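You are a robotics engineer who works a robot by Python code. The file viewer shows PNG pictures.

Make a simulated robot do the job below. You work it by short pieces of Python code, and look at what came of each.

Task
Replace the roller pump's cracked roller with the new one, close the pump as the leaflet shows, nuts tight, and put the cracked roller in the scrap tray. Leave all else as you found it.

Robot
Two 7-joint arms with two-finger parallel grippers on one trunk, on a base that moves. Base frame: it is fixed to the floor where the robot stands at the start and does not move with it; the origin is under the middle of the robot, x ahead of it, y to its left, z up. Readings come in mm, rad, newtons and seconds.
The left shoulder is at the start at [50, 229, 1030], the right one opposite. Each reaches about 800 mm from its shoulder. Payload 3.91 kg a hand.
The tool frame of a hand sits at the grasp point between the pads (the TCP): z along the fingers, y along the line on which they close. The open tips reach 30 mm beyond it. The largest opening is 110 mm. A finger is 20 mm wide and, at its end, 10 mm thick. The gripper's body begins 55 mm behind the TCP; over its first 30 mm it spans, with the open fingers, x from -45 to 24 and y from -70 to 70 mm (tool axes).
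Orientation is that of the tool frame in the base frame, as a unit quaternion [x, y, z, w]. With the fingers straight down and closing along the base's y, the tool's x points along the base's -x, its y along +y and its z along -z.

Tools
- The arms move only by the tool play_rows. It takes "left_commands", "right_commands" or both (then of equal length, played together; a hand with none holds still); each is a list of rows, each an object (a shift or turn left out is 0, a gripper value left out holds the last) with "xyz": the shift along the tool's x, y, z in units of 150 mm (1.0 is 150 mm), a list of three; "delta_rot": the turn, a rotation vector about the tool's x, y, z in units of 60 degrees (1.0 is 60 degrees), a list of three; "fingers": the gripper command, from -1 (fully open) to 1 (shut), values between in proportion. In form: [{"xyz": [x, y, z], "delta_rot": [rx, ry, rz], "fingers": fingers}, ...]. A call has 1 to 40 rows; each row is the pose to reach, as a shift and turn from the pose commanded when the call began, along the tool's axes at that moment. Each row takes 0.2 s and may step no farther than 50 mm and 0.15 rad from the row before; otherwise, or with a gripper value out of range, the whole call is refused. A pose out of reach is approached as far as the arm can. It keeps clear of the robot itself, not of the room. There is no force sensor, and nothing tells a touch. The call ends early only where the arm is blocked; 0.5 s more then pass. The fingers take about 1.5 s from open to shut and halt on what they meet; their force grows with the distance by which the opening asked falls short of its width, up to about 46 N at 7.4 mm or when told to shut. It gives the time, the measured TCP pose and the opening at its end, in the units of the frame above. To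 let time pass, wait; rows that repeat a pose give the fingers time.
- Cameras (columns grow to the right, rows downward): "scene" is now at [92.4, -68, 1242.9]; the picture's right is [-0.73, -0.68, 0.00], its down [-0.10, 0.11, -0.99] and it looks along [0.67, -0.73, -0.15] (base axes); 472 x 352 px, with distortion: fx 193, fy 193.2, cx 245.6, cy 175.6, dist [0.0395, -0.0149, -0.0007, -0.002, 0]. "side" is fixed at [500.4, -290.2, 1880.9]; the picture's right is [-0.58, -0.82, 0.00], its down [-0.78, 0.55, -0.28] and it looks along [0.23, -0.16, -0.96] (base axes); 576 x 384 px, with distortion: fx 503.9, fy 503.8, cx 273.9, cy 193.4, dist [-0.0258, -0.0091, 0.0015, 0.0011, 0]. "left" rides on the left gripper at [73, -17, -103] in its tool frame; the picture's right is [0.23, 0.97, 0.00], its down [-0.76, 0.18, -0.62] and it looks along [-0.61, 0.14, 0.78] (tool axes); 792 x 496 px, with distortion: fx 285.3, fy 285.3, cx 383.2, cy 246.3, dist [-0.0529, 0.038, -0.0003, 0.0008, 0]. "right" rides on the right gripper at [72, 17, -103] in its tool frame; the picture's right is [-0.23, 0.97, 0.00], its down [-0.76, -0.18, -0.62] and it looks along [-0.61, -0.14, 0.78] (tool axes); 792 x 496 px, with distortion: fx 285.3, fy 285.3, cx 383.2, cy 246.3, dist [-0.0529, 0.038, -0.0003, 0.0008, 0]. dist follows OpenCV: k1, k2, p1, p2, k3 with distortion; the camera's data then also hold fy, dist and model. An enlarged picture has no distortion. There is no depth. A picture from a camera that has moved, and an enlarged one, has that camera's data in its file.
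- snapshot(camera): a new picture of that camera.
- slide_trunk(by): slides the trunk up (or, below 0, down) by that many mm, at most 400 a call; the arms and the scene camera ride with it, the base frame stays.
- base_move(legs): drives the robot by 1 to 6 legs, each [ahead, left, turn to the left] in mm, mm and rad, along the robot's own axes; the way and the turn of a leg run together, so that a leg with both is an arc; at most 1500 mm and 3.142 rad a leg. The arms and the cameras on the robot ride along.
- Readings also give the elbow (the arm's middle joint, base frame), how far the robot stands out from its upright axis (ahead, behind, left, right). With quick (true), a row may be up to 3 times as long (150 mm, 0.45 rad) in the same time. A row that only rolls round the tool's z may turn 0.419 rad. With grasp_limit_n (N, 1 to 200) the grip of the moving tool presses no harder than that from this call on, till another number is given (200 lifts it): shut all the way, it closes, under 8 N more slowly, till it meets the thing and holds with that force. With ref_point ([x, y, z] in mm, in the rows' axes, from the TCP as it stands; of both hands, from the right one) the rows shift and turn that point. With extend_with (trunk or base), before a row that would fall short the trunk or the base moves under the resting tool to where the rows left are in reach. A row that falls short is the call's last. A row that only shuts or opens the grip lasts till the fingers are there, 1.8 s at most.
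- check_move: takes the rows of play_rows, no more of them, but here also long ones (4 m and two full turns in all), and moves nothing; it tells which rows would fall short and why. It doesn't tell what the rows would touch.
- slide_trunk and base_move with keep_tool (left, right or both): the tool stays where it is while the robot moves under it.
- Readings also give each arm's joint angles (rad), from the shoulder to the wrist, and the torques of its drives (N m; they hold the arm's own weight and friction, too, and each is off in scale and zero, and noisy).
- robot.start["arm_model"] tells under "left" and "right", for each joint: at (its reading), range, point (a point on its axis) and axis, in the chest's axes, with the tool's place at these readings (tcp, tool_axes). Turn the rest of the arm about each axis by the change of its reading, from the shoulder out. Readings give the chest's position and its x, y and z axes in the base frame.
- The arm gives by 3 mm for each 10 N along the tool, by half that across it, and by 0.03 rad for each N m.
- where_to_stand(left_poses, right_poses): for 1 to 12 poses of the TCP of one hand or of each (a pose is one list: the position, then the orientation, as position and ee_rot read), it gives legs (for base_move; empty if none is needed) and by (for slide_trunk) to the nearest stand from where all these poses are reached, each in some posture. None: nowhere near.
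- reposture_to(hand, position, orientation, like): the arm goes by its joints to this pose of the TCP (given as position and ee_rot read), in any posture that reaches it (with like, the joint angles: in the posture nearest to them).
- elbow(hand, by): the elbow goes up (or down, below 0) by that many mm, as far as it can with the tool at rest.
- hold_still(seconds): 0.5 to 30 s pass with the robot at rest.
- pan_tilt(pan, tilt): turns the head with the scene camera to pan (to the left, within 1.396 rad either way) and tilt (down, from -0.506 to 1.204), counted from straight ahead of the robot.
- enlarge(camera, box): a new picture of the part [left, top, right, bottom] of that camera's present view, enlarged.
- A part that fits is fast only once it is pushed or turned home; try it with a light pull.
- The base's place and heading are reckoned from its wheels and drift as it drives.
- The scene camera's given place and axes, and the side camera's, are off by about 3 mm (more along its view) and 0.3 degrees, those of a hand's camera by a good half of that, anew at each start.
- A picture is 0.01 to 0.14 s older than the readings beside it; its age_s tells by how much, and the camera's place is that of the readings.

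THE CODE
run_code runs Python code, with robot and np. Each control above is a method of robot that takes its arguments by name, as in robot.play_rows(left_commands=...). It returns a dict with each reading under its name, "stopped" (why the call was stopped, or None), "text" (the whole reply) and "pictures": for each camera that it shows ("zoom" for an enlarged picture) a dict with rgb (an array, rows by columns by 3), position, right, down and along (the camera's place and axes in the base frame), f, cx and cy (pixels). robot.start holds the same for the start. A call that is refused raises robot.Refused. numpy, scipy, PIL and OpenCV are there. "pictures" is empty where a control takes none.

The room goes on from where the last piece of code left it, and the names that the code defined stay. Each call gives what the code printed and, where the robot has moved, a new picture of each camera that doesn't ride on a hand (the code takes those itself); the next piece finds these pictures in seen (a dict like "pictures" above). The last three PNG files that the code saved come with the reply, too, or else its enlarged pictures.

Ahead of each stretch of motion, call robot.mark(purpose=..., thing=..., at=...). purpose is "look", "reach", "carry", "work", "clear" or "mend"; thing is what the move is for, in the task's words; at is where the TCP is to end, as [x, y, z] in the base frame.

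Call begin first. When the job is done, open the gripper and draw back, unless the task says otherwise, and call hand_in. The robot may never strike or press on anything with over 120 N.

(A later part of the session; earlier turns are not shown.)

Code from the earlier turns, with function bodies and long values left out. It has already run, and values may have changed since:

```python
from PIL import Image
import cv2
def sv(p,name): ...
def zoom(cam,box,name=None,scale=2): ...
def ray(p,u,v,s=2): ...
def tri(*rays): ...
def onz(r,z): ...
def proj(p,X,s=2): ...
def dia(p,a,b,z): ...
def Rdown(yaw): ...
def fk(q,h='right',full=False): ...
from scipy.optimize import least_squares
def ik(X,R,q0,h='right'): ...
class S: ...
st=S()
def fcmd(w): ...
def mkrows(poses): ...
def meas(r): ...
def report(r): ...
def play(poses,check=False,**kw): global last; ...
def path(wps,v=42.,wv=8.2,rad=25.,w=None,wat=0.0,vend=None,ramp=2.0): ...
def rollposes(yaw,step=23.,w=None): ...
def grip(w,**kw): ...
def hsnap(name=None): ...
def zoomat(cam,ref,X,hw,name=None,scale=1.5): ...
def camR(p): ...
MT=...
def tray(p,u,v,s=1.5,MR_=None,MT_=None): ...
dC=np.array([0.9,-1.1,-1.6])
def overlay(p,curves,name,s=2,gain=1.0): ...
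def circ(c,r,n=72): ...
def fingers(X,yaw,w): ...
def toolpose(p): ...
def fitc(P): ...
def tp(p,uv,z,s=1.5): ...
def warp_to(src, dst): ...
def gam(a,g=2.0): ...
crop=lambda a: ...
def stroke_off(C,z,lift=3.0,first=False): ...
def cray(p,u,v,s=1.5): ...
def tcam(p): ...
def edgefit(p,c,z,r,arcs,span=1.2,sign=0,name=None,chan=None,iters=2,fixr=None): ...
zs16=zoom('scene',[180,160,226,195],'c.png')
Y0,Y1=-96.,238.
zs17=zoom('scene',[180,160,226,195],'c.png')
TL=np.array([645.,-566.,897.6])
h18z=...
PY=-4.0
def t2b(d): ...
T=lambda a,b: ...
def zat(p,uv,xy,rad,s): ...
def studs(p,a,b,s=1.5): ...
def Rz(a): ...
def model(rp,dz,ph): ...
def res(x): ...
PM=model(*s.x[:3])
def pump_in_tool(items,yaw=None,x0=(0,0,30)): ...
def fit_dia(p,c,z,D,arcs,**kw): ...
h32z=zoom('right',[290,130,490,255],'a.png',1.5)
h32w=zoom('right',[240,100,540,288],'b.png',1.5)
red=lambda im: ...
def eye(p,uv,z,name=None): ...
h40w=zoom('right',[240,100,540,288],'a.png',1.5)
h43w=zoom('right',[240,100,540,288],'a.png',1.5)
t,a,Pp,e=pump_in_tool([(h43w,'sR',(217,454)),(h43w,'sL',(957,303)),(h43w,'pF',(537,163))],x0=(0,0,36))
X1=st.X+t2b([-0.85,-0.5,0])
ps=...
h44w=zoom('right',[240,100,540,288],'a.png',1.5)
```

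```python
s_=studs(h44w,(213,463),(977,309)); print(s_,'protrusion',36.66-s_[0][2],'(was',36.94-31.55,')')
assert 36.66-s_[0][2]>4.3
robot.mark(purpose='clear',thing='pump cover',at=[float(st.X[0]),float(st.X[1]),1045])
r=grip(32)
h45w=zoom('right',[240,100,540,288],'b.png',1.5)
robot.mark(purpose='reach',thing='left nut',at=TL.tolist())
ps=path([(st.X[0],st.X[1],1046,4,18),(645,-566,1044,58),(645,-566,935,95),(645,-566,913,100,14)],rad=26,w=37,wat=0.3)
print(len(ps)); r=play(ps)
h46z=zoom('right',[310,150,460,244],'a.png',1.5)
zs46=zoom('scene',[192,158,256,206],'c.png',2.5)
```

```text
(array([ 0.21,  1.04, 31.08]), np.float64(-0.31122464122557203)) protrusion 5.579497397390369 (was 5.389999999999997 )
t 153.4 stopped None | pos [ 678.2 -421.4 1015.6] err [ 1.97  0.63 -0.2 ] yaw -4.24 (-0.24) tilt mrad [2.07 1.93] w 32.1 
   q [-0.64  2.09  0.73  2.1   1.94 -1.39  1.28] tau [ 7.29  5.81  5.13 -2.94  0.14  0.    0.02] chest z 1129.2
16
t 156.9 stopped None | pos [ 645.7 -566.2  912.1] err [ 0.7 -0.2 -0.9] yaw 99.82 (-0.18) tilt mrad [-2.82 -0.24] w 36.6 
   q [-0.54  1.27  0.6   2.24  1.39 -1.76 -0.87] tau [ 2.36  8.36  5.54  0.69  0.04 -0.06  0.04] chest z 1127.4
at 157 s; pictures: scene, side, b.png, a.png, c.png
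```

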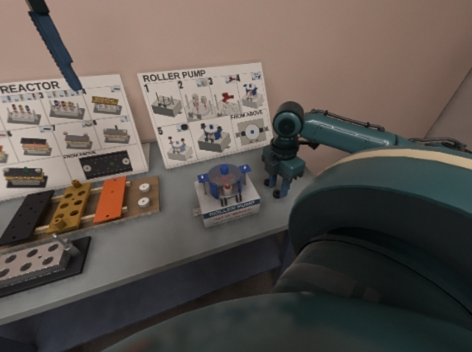

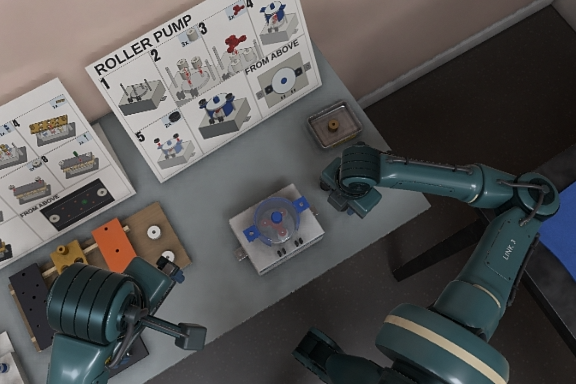

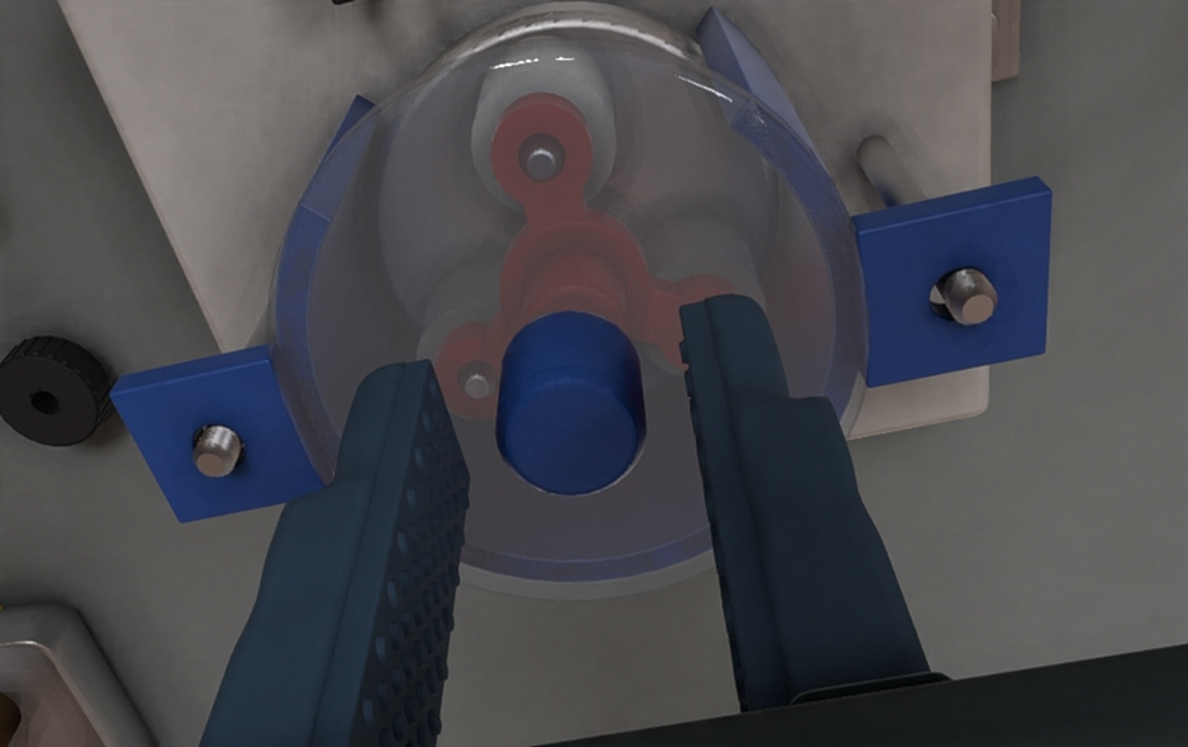

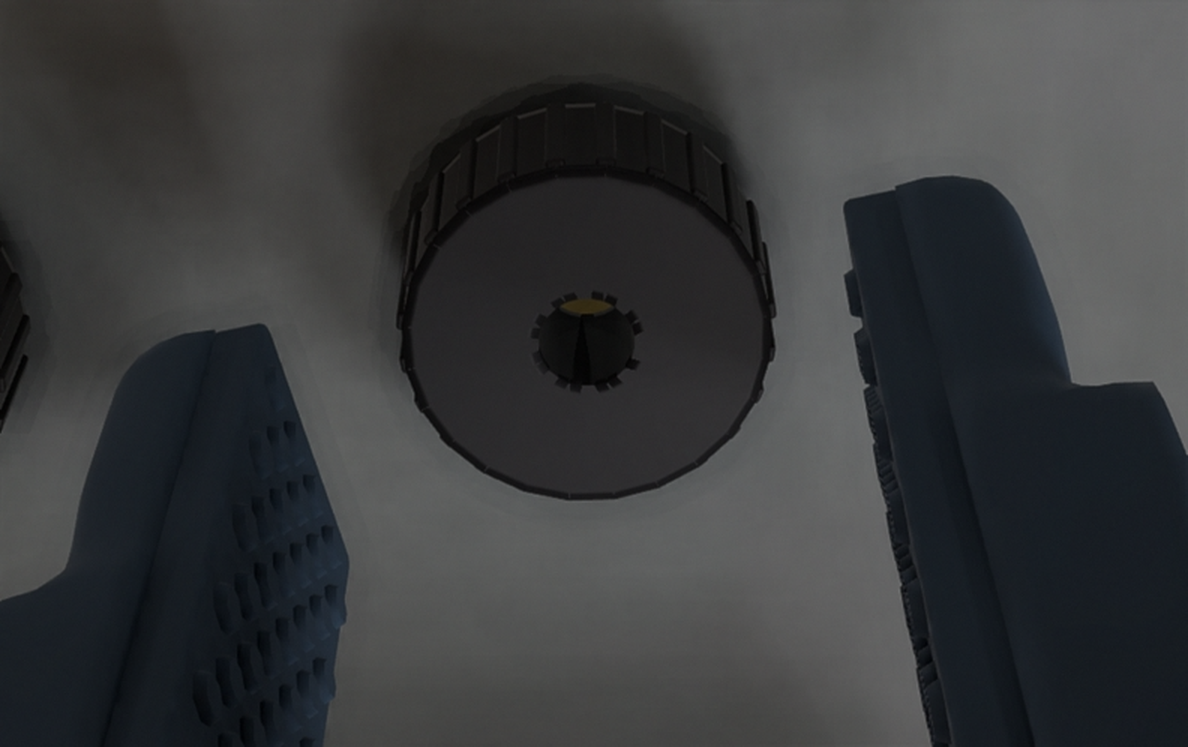

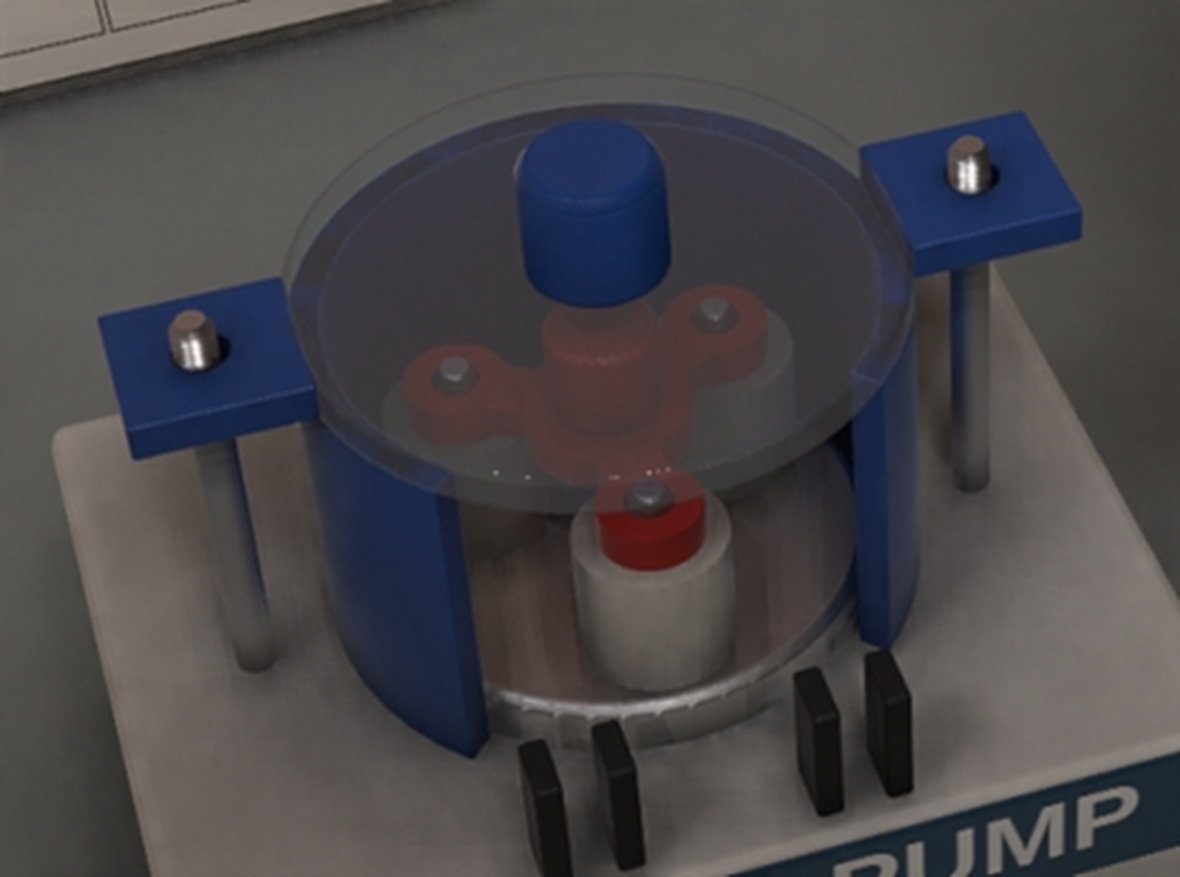

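```python
def nutfit(p,uv,z,arcs=[(95,290)]):
    c,d,e,n=edgefit(tcam(p),tp(p,uv,z),z,12.9,arcs,sign=1)
    o=MT+dC; zz=(o+(np.r_[c,z]-o)*25.87/d)[2]
    return tp(p,uv,zz),d,e
print('ref',nutfit(h18z,(582,327),21.5))
X,d,e=nutfit(h46z,(587,342),36.5); print(X,d,e)
X=tp(h46z,(587,342),0.5*(X[2]+36.3)); print(X)
assert np.linalg.norm(X[:2])<3
G=st.X+t2b(X-[0,0,21.3]); print(G)
r=play(path([(*G,100)],v=7,ramp=1)+[(G,100,0)])
h47z=zoom('right',[310,165,460,259],'a.png',1.5)
```

```text
ref (array([ 0.59,  0.07, 21.68]), np.float64(25.833051369977266), 0.046289634027086635)
[ 0.46  0.37 36.01] 25.960687364422565 0.04397485843463045
[ 0.39  0.35 36.15]
[ 644.72 -566.44  898.15]
t 158.5 stopped None | pos [ 645.8 -566.7  897.8] err [ 1.08 -0.26 -0.35] yaw 99.66 (-0.34) tilt mrad [-2.82 -0.24] w 24.8 
   q [-0.57  1.27  0.57  2.24  1.36 -1.71 -0.87] tau [ 2.95  8.77  5.11  0.53  0.07 -0.03 -0.02] chest z 1127.6
at 159 s; pictures: scene, side, a.png
```

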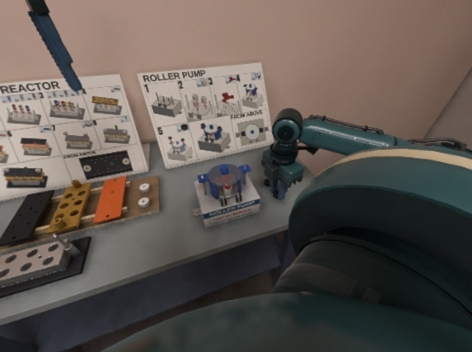

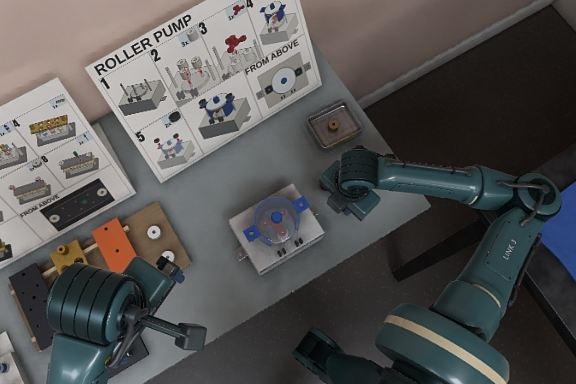

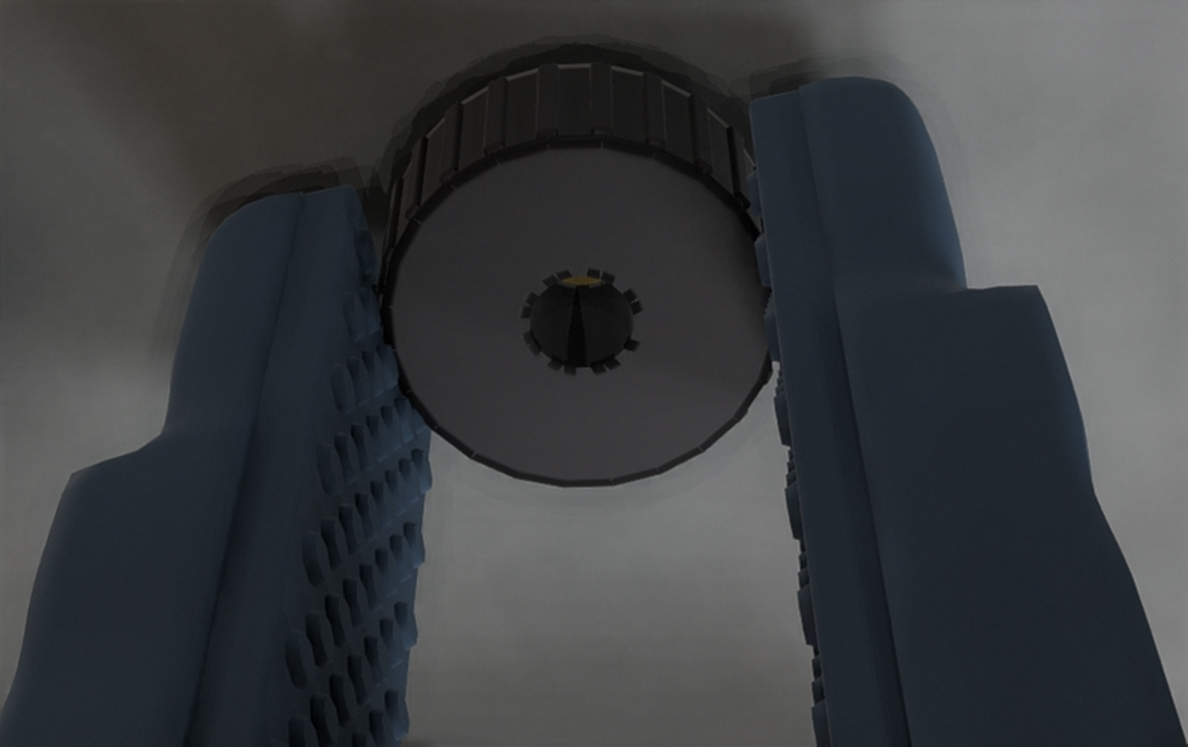

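```python
print(nutfit(h47z,(581,321),22,arcs=[(125,235)]))
robot.mark(purpose='carry',thing='left nut',at=[682.5,-366.8,1020])
ps=path([(G[0],G[1],925,106,22),(647,-558,1054,158),(682.5,-366.8,1054,230),(682.5,-366.8,1029,238,12)],rad=26)
print(len(ps)); r=play(ps)
h48z=zoom('right',[310,145,510,270],'a.png',1.5); h48=hsnap('b.png')
zs48=zoom('scene',[180,160,226,195],'c.png',2.5)
```

```text
(array([ 0.73,  0.04, 22.21]), np.float64(25.82669749934294), 0.02498251737973689)
20
t 162.8 stopped None | pos [ 683.6 -367.1 1029. ] err [ 1.1 -0.3  0. ] yaw 238.05 (0.05) tilt mrad [-0.78 -2.72] w 24.7 
   q [-0.81  2.24  0.95  2.    1.98 -1.4  -2.85] tau [ 8.56  3.32  5.36 -3.02  0.06  0.07  0.01] chest z 1128.6
at 163 s; pictures: scene, side, a.png, b.png, c.png
```

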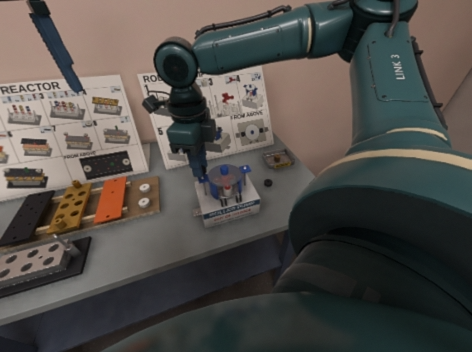

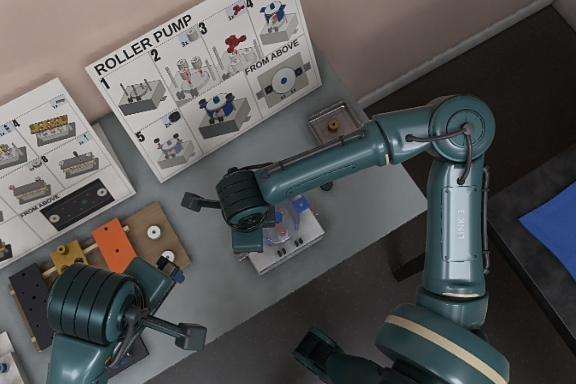

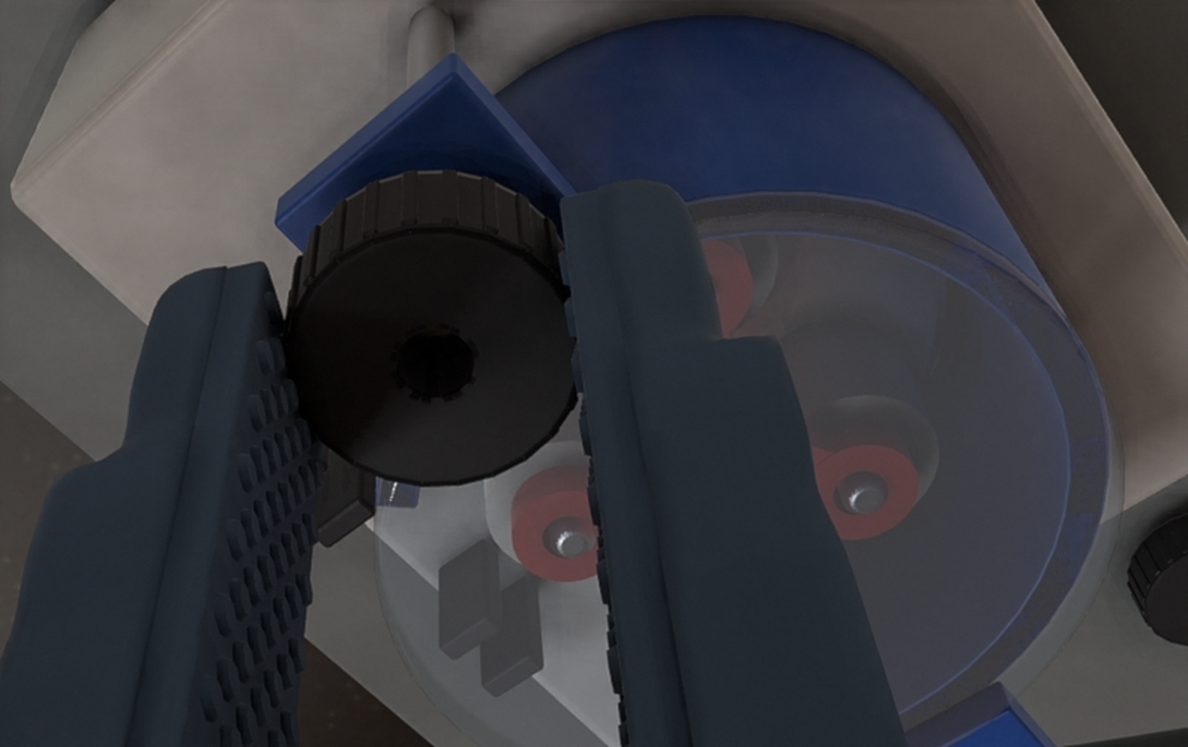

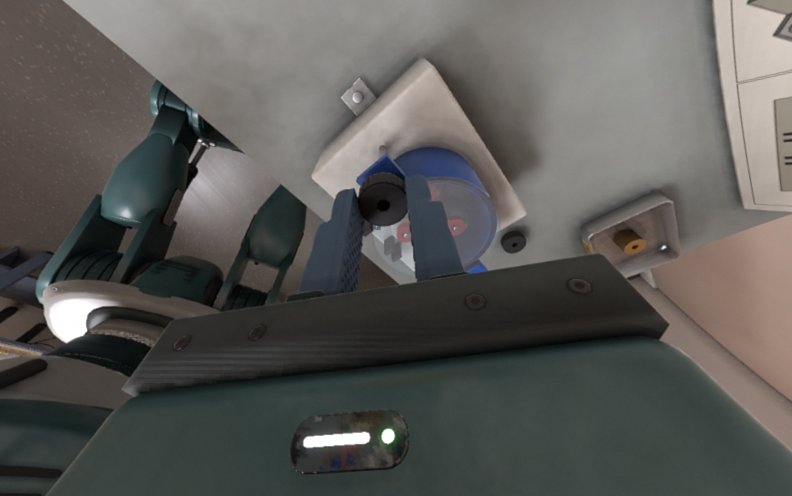

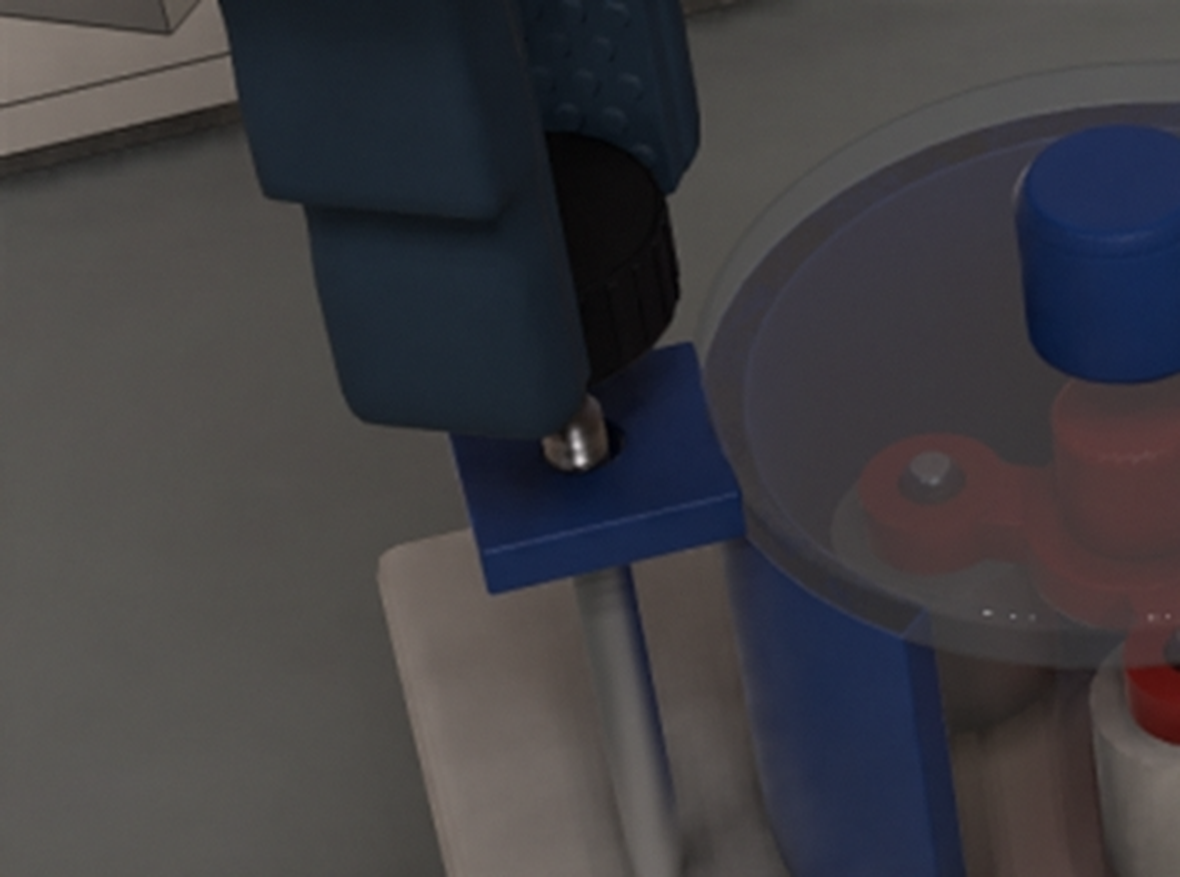

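```python
t0,a0,_,e=pump_in_tool([(h45w,'sR',(213,463)),(h45w,'sL',(977,309)),(h45w,'pF',(541,164)),(h45w,'pR',(476,387))],x0=(0,0,31)); print(t0,a0,e)
for k,uv in {'eLof':(1052,194),'eLob':(1045,352),'eLib':(869,386),'eRof':(111,396),'eRob':(181,521),'eRif':(273,361),'eRib':(327,495)}.items():
    PM[k]=Rz(-a0)@(tp(h45w,uv,t0[2]+5.55)-t0); print(k,PM[k])
def pump_fit(items,a0,x0):
    def f(x): return np.concatenate([proj(tcam(p),Rz(x[3])@PM[n]+x[:3],1.5)-uv for p,n,uv in items])
    s=least_squares(f,np.r_[x0,a0]); return s.x[:3],s.x[3],{k:Rz(s.x[3])@v+s.x[:3] for k,v in PM.items()},s.fun.round(1)
t,a,Pp,e=pump_fit([(h48z,'pF',(573,545)),(h48z,'pR',(867,498)),(h48z,'eLob',(454,72)),(h48z,'eLof',(276,220)),(h48z,'eRib',(1010,707))],242.4,(-47,25,44)); print(t,a,Pp['sL'],e)
t,a,Pp2,e=pump_fit([(h48z,'pF',(573,545)),(h48z,'pR',(867,498)),(h48z,'eLob',(454,72)),(h48z,'eLof',(276,220))],242.4,(-47,25,44)); print(t,a,Pp2['sL'],e)
print(nutfit(h48z,(435,363),22,arcs=[(125,235)]))
overlay(tcam(h48z),[(circ(Pp[k],1.8),'lime') for k in Pp]+[(circ(Pp['sL']+[0,0,63],3),'yellow'),(circ((0.75,0,22.2),12.93),'red'),(circ((0.75,0,32.2),13.2),'red')],'a.png',1.5,1.6)
```

```text
[ 0.42  0.95 30.89] 0.3383337461711095 2.2107131953102908
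eLof [10.89 64.57  5.55]
eLob [-11.73  64.58   5.55]
eLib [-11.7   40.32   5.55]
eRof [ 10.68 -65.91   5.55]
eRob [-11.93 -65.61   5.55]
eRif [ 10.75 -41.1    5.55]
eRib [-12.34 -41.69   5.55]
[-47.37  24.42  43.52] 242.53896952043246 [ 0.28 -0.35 43.52] [ 1.2 -3.4 -0.5 -1.3 -2.3  1.6  1.6 -1.1  0.4  3.8]
[-47.    24.38  42.45] 242.7412185132569 [ 0.74 -0.22 42.45] [ 0.6 -1.1  0.4  1.6 -1.4  0.9  0.7 -1.3]
(array([ 0.89,  0.09, 21.83]), np.float64(25.903719224592226), 0.02492584926459962)
at 163 s; pictures: a.png
```

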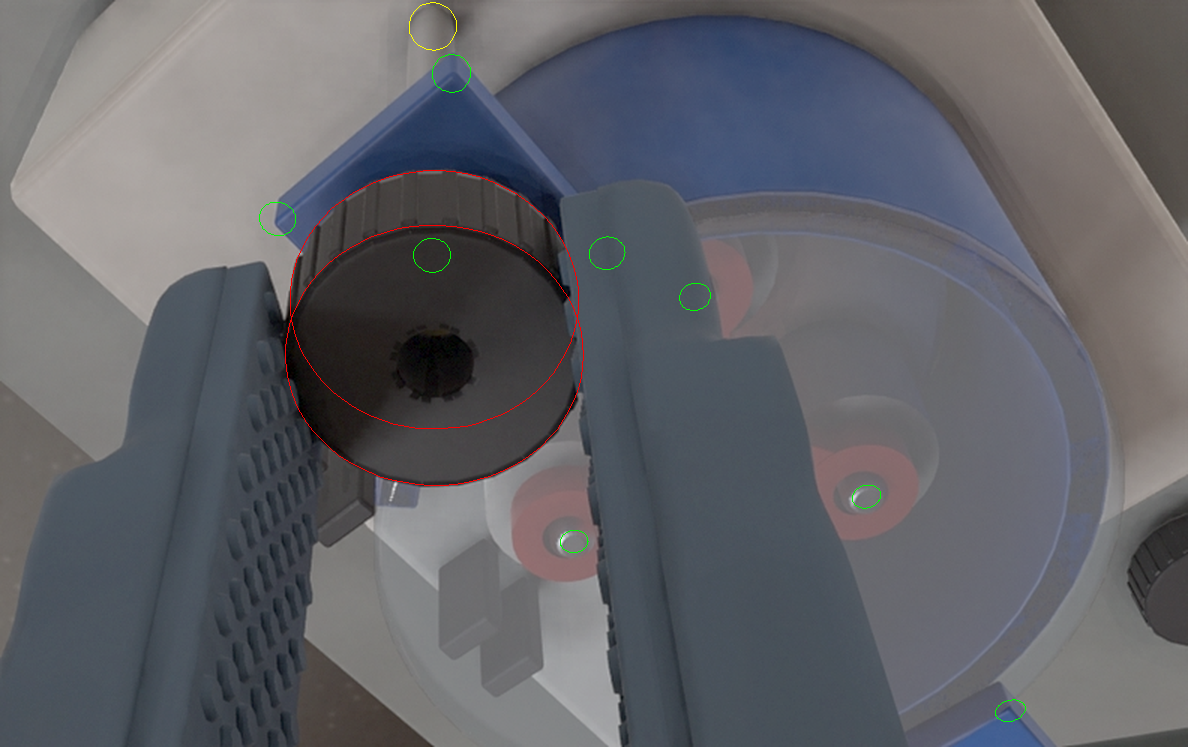

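```python
X1=st.X+t2b([-0.4,-0.35,0]); print(X1)
r=play([(np.r_[X1[:2],z],238,None) for z in (1027.5,1025.5,1023.3,1021.2,1019.2)])
h49z=zoom('right',[310,145,510,270],'a.png',1.5)
zs49=zoom('scene',[180,160,226,195],'c.png',2.5)
```

```text
[ 681.99 -366.95 1029.  ]
t 164.1 stopped None | pos [ 682.3 -367.1 1021.1] err [ 0.31 -0.15  1.9 ] yaw 237.90 (-0.10) tilt mrad [-0.78 -2.72] w 24.7 
   q [-0.82  2.24  0.94  2.02  1.97 -1.38 -2.84] tau [ 8.18  3.58  5.04 -3.12  0.09  0.12 -0.05] chest z 1128.6
at 164 s; pictures: scene, side, a.png, c.png
```

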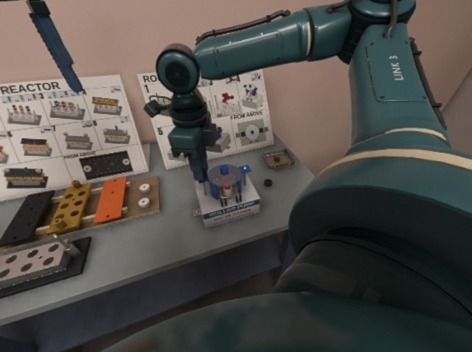

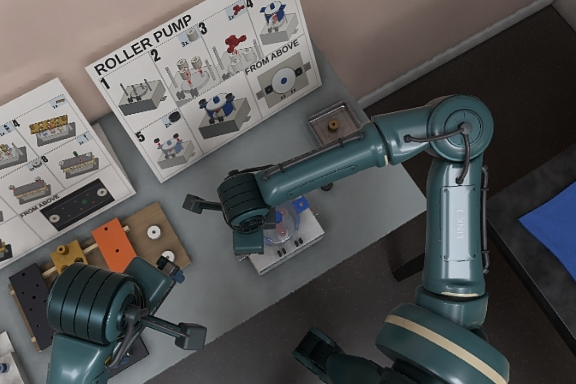

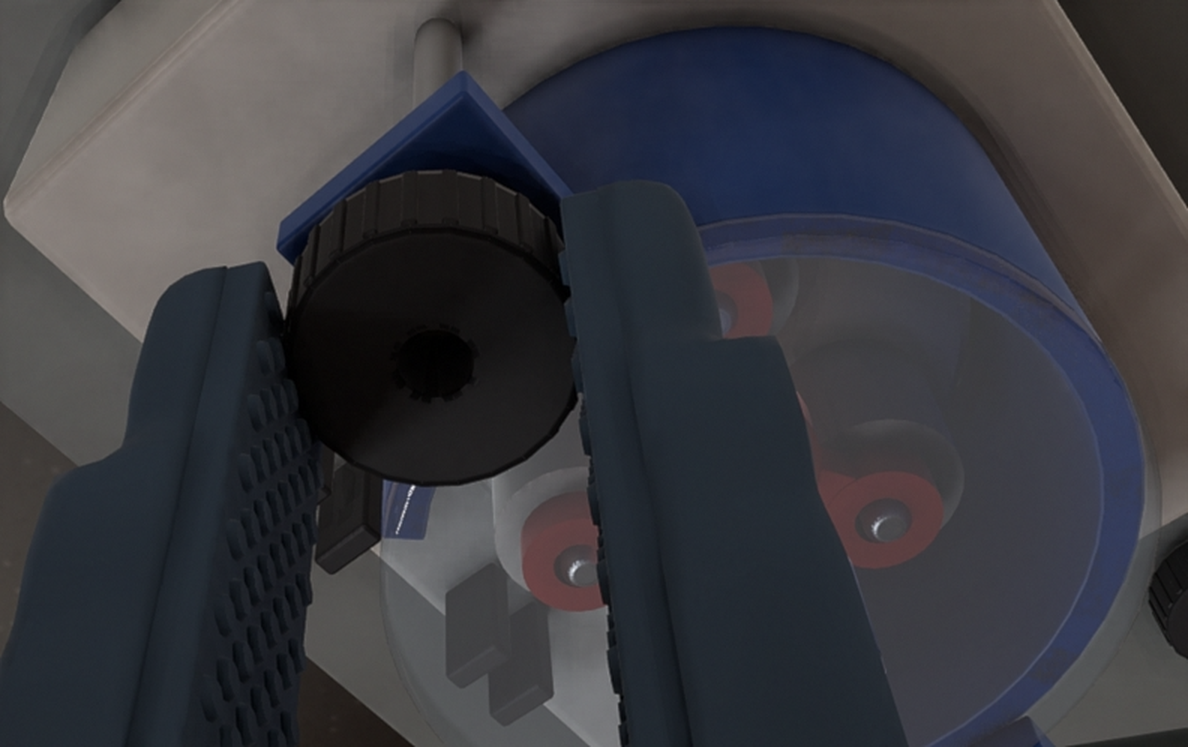

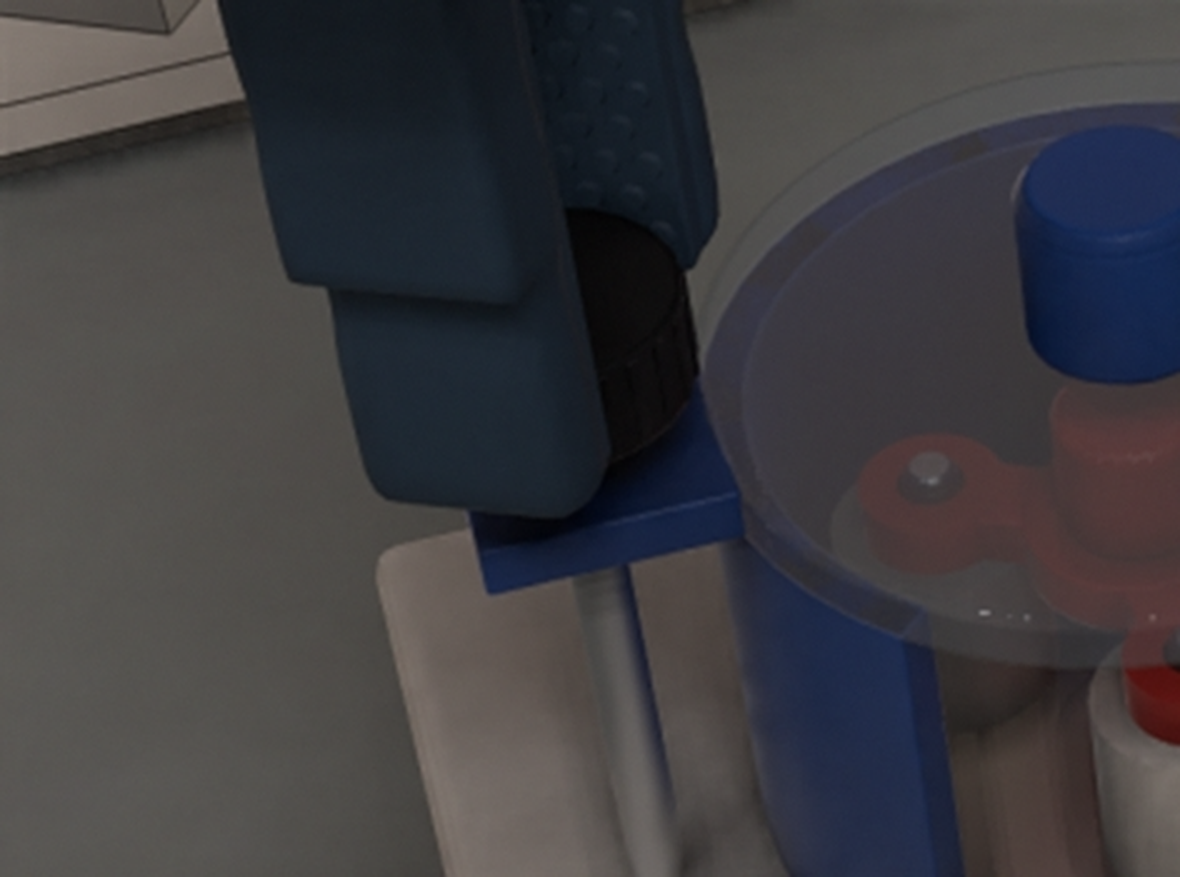

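```python
t,a,Pp,e=pump_fit([(h49z,'pF',(583,572)),(h49z,'pR',(888,526)),(h49z,'eLob',(464,91)),(h49z,'eLof',(277,247))],242.4,(-47,25,34)); print(t,a,Pp['sL'],e)
A=warp_to(zs17,zs49); B=zs49['rgb']; C=warp_to(zs16,zs49)
crop=lambda a: cv2.resize(gam(a[60:250,200:320]),None,fx=4,fy=4,interpolation=cv2.INTER_CUBIC)
im=np.hstack([crop(C),crop(A),crop(B)])
for y in range(0,im.shape[0],40): im[y,::6]=(255,255,0)
Image.fromarray(im).save('a.png')
```

```text
[-46.1   25.42  34.89] 242.67406226643217 [ 1.6   0.77 34.89] [ 1.5  0.6 -0.1  1.2 -2.2  1.8  1.2 -3.3]
at 164 s; pictures: a.png
```

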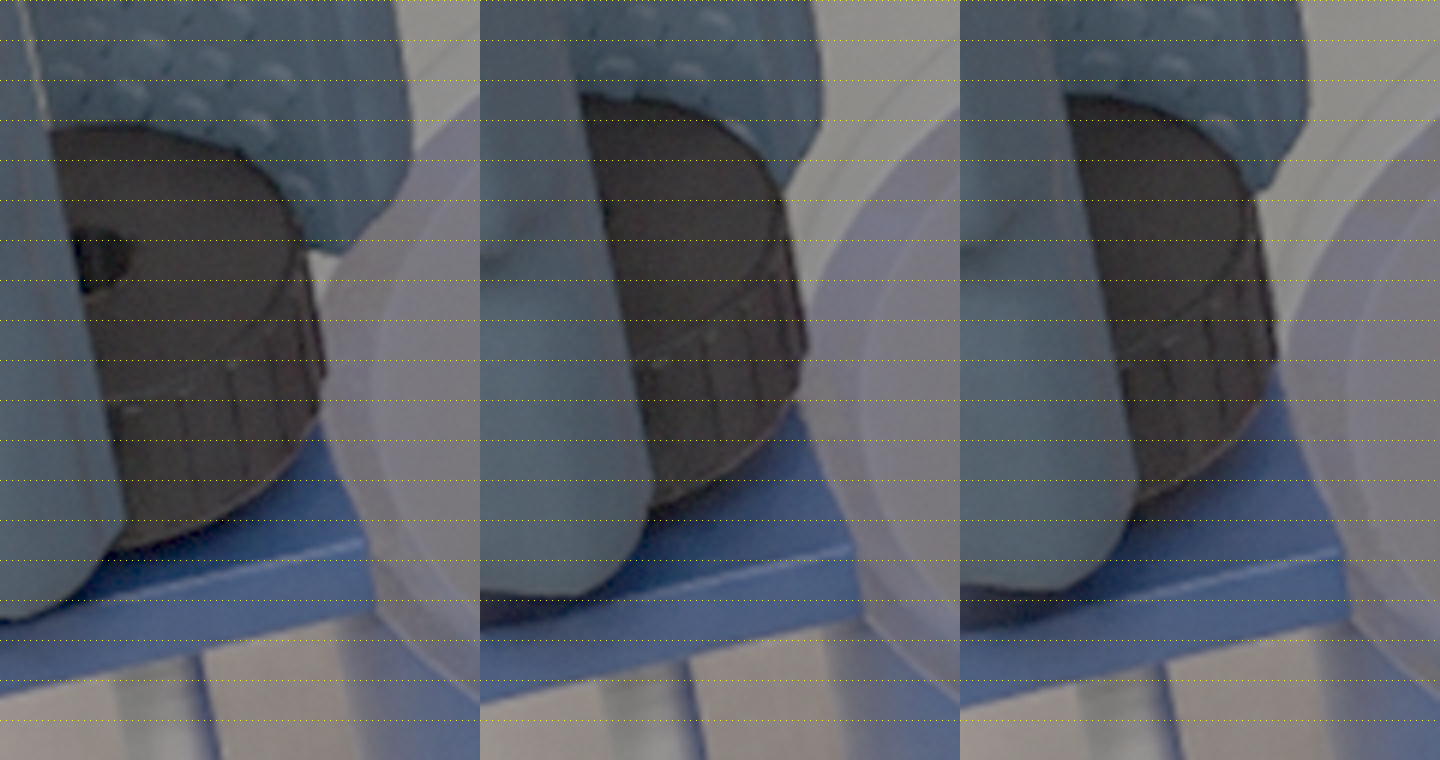

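```python
SL=np.array([682.6,-366.5])
def turn_on(C,z0,z1,y0,y1,off=(0,0),slow=0):
    n=int(np.ceil(abs(y1-y0)/23.9)); ys=list(np.linspace(y0,y1,n+1)[1:])
    return [(np.r_[C-Rdown(y).apply([off[0],off[1],0])[:2],z0+(z1-z0)*(y-y0)/(y1-y0)],float(y),None) for y in ys]
robot.mark(purpose='work',thing='left nut',at=[682.6,-366.5,1015.6])
ps=[(np.r_[SL-Rdown(230).apply([0.7,0,0])[:2],1018.5],230.,None)]+turn_on(SL,1018.3,1017.4,230,-96,off=(0.7,0))
r=play(ps); onL=334
h50z=zoom('right',[310,165,460,259],'a.png',1.5)
zs50=zoom('scene',[180,160,226,195],'c.png',2.5)
```

```text
t 167.7 stopped None | pos [ 683.2 -367.6 1018.6] err [ 0.67 -0.4   1.2 ] yaw -96.32 (-0.32) tilt mrad [-1.18  4.31] w 24.7 
   q [-0.58  2.41  0.59  2.02  2.15 -1.15  2.87] tau [ 7.52  4.32  3.13 -4.07 -0.15  0.4   0.05] chest z 1126.8
at 168 s; pictures: scene, side, a.png, c.png
```

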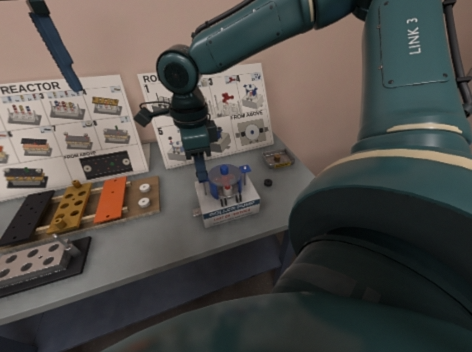

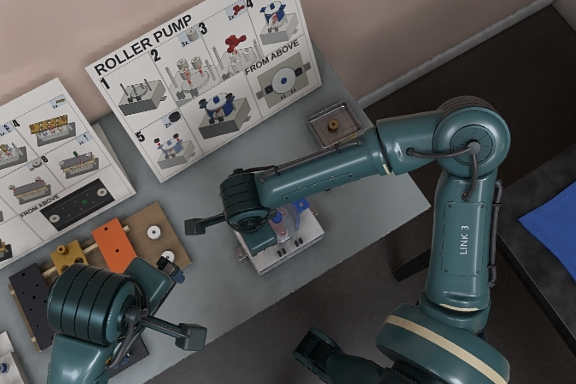

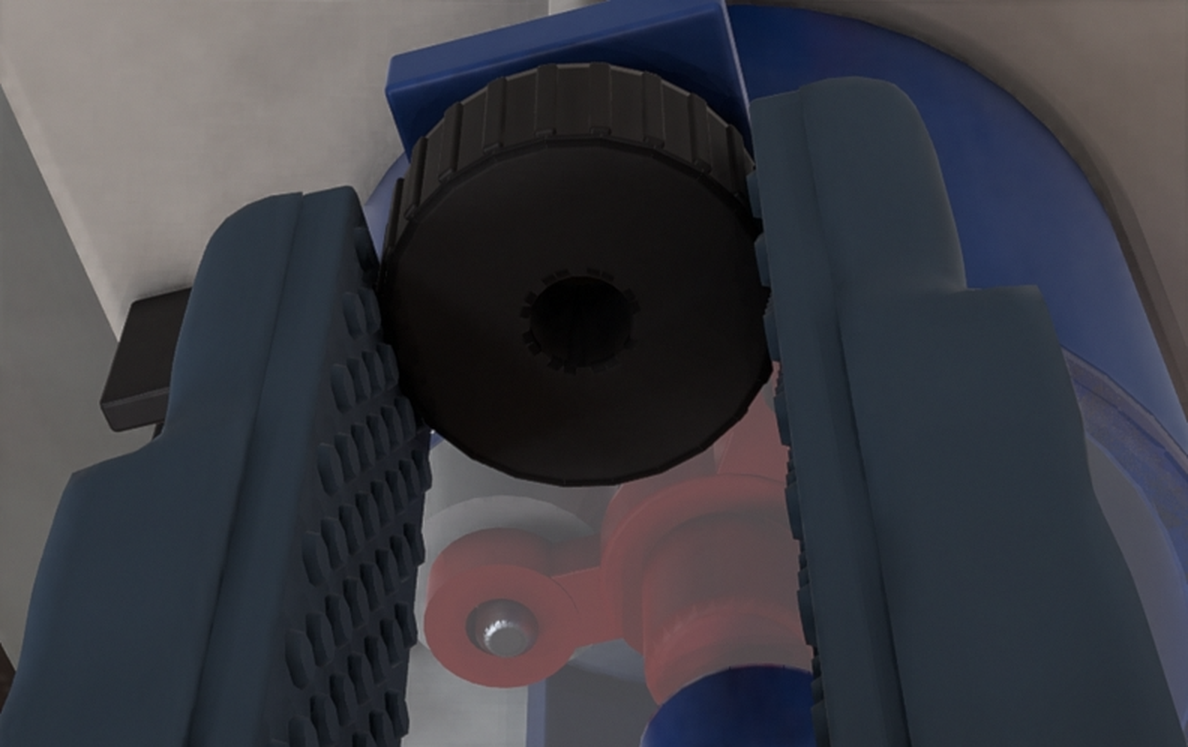

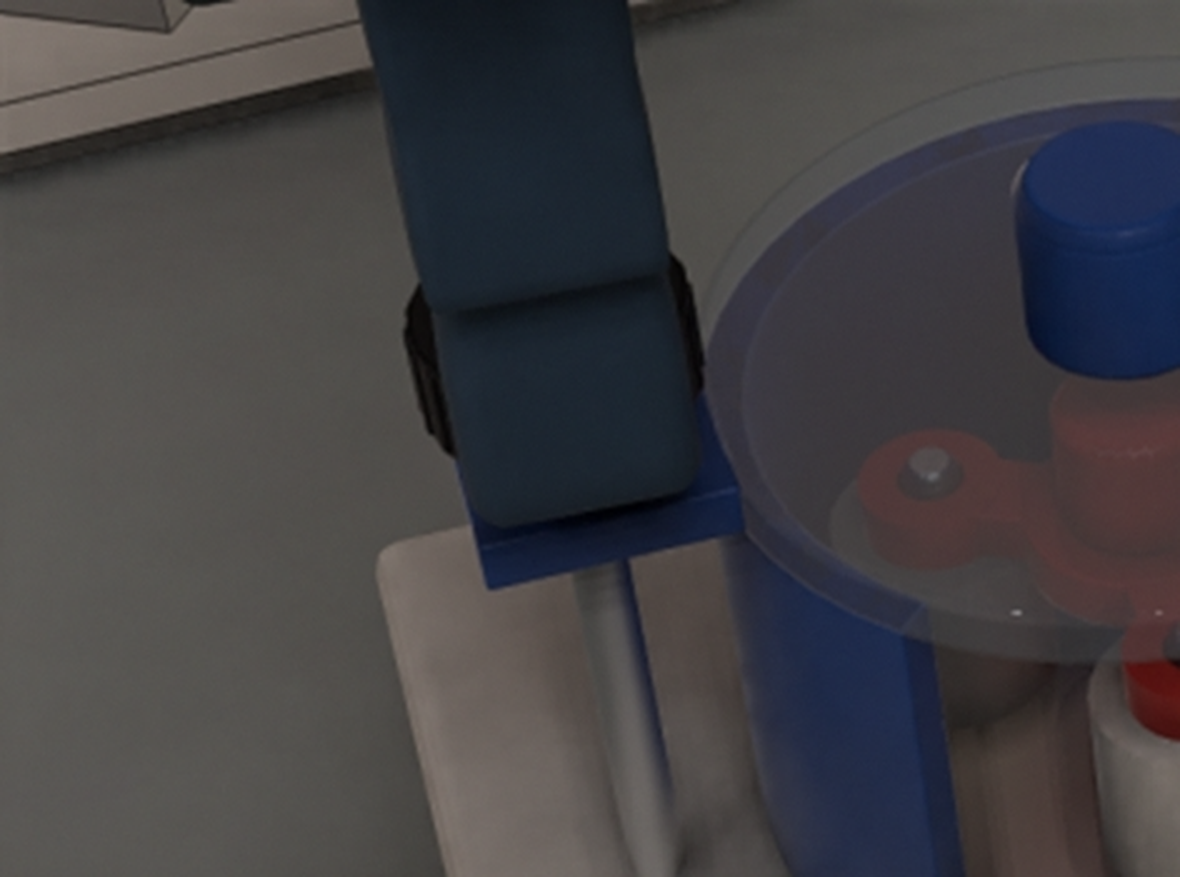

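```python
r=play([(np.r_[st.X[:2],1021.8],st.yaw,None)])
h51z=zoom('right',[310,165,460,259],'a.png',1.5)
```

```text
t 168.1 stopped None | pos [ 683.2 -367.6 1018.6] err [ 0.67 -0.4  -3.2 ] yaw -96.32 (-0.32) tilt mrad [-1.18  4.31] w 24.7 
   q [-0.57  2.41  0.59  2.02  2.15 -1.16  2.87] tau [10.83  3.69  5.9  -5.14 -0.11  0.02 -0.08] chest z 1127.8
at 168 s; pictures: scene, side, a.png
```

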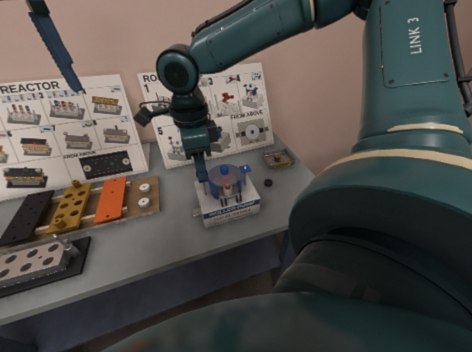

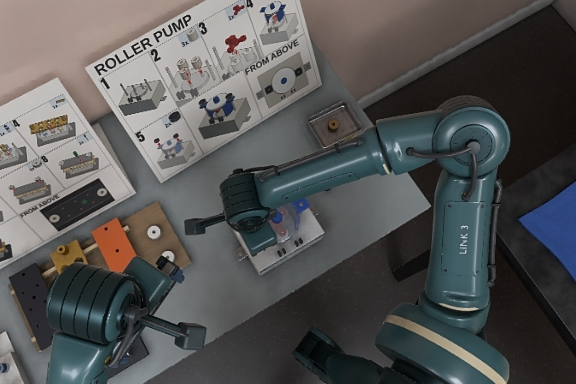

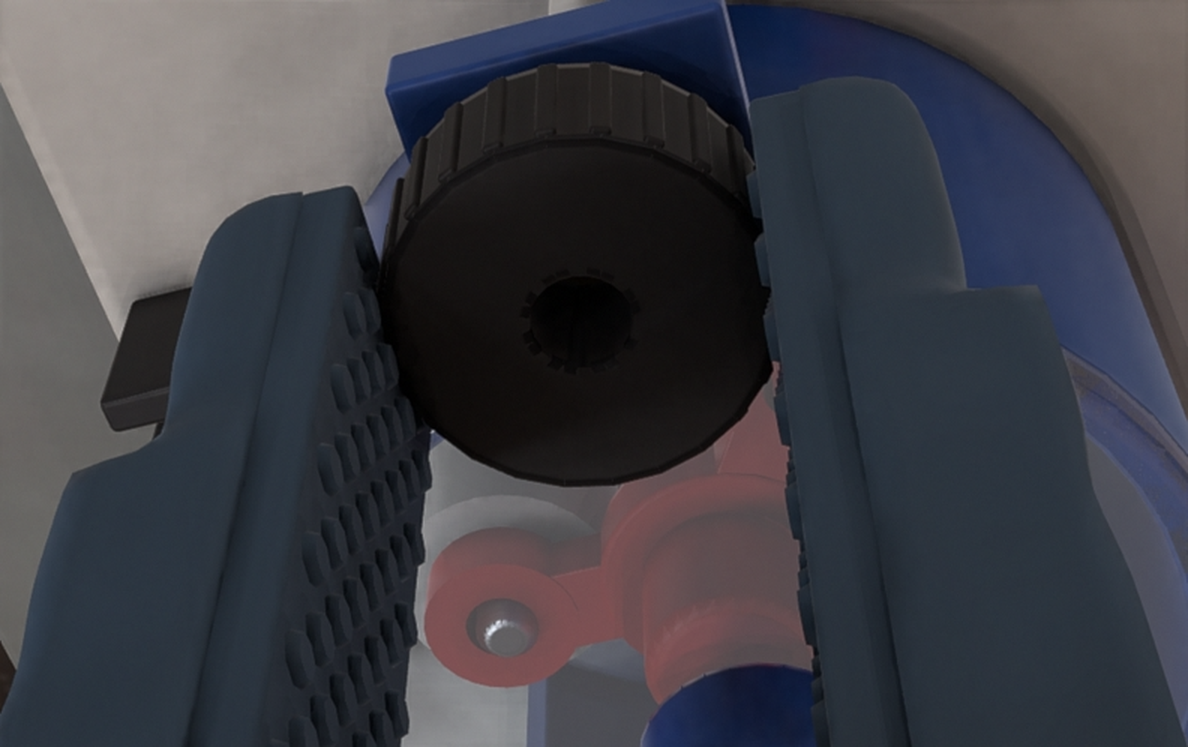

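```python
def stroke_on(C,z,y1=None,relax=None):
    y1=Y0 if y1 is None else y1
    ps=[]; X0=st.X.copy()
    if relax is not None:
        X0=np.r_[X0[:2],relax]; ps.append((X0,st.yaw,None))
    ps.append((X0,st.yaw,33)); G=np.r_[C,z]
    n=int(np.ceil(abs(Y1-st.yaw)/23.9))
    ps+=[(X0+(G-X0)*k/n,st.yaw+(Y1-st.yaw)*k/n,None) for k in range(1,n+1)]
    ps.append((G,Y1,0))
    return ps+turn_on(np.array(C),z,z-(Y1-y1)/360.,Y1,y1)
Y0,Y1=-96.,238.
r=play(stroke_on(SL,1018.4,relax=1018.6)); onL+=334
if not r['stopped']:
    r=play(stroke_on(SL,1017.5)); onL+=334
h52z=zoom('right',[310,165,460,259],'a.png',1.5)
zs52=zoom('scene',[180,160,226,195],'c.png',2.5)
```

```text
t 175.4 stopped None | pos [ 682.3 -366.5 1017.2] err [-0.3   0.   -0.27] yaw -96.16 (-0.16) tilt mrad [-2.82  0.15] w 24.2 
   q [-0.57  2.44  0.57  2.02  2.17 -1.13  2.85] tau [ 8.96  3.23  4.26 -4.21 -0.26 -0.01  0.04] chest z 1127.6
t 182.8 stopped None | pos [ 682.6 -367.1 1015.5] err [ 0.   -0.6  -1.07] yaw -96.32 (-0.32) tilt mrad [-2.67  2.98] w 23.6 
   q [-0.58  2.43  0.58  2.01  2.16 -1.14  2.86] tau [ 9.03  3.3   3.53 -4.32 -0.23 -0.01  0.07] chest z 1126.8
at 183 s; pictures: scene, side, a.png, c.png
```

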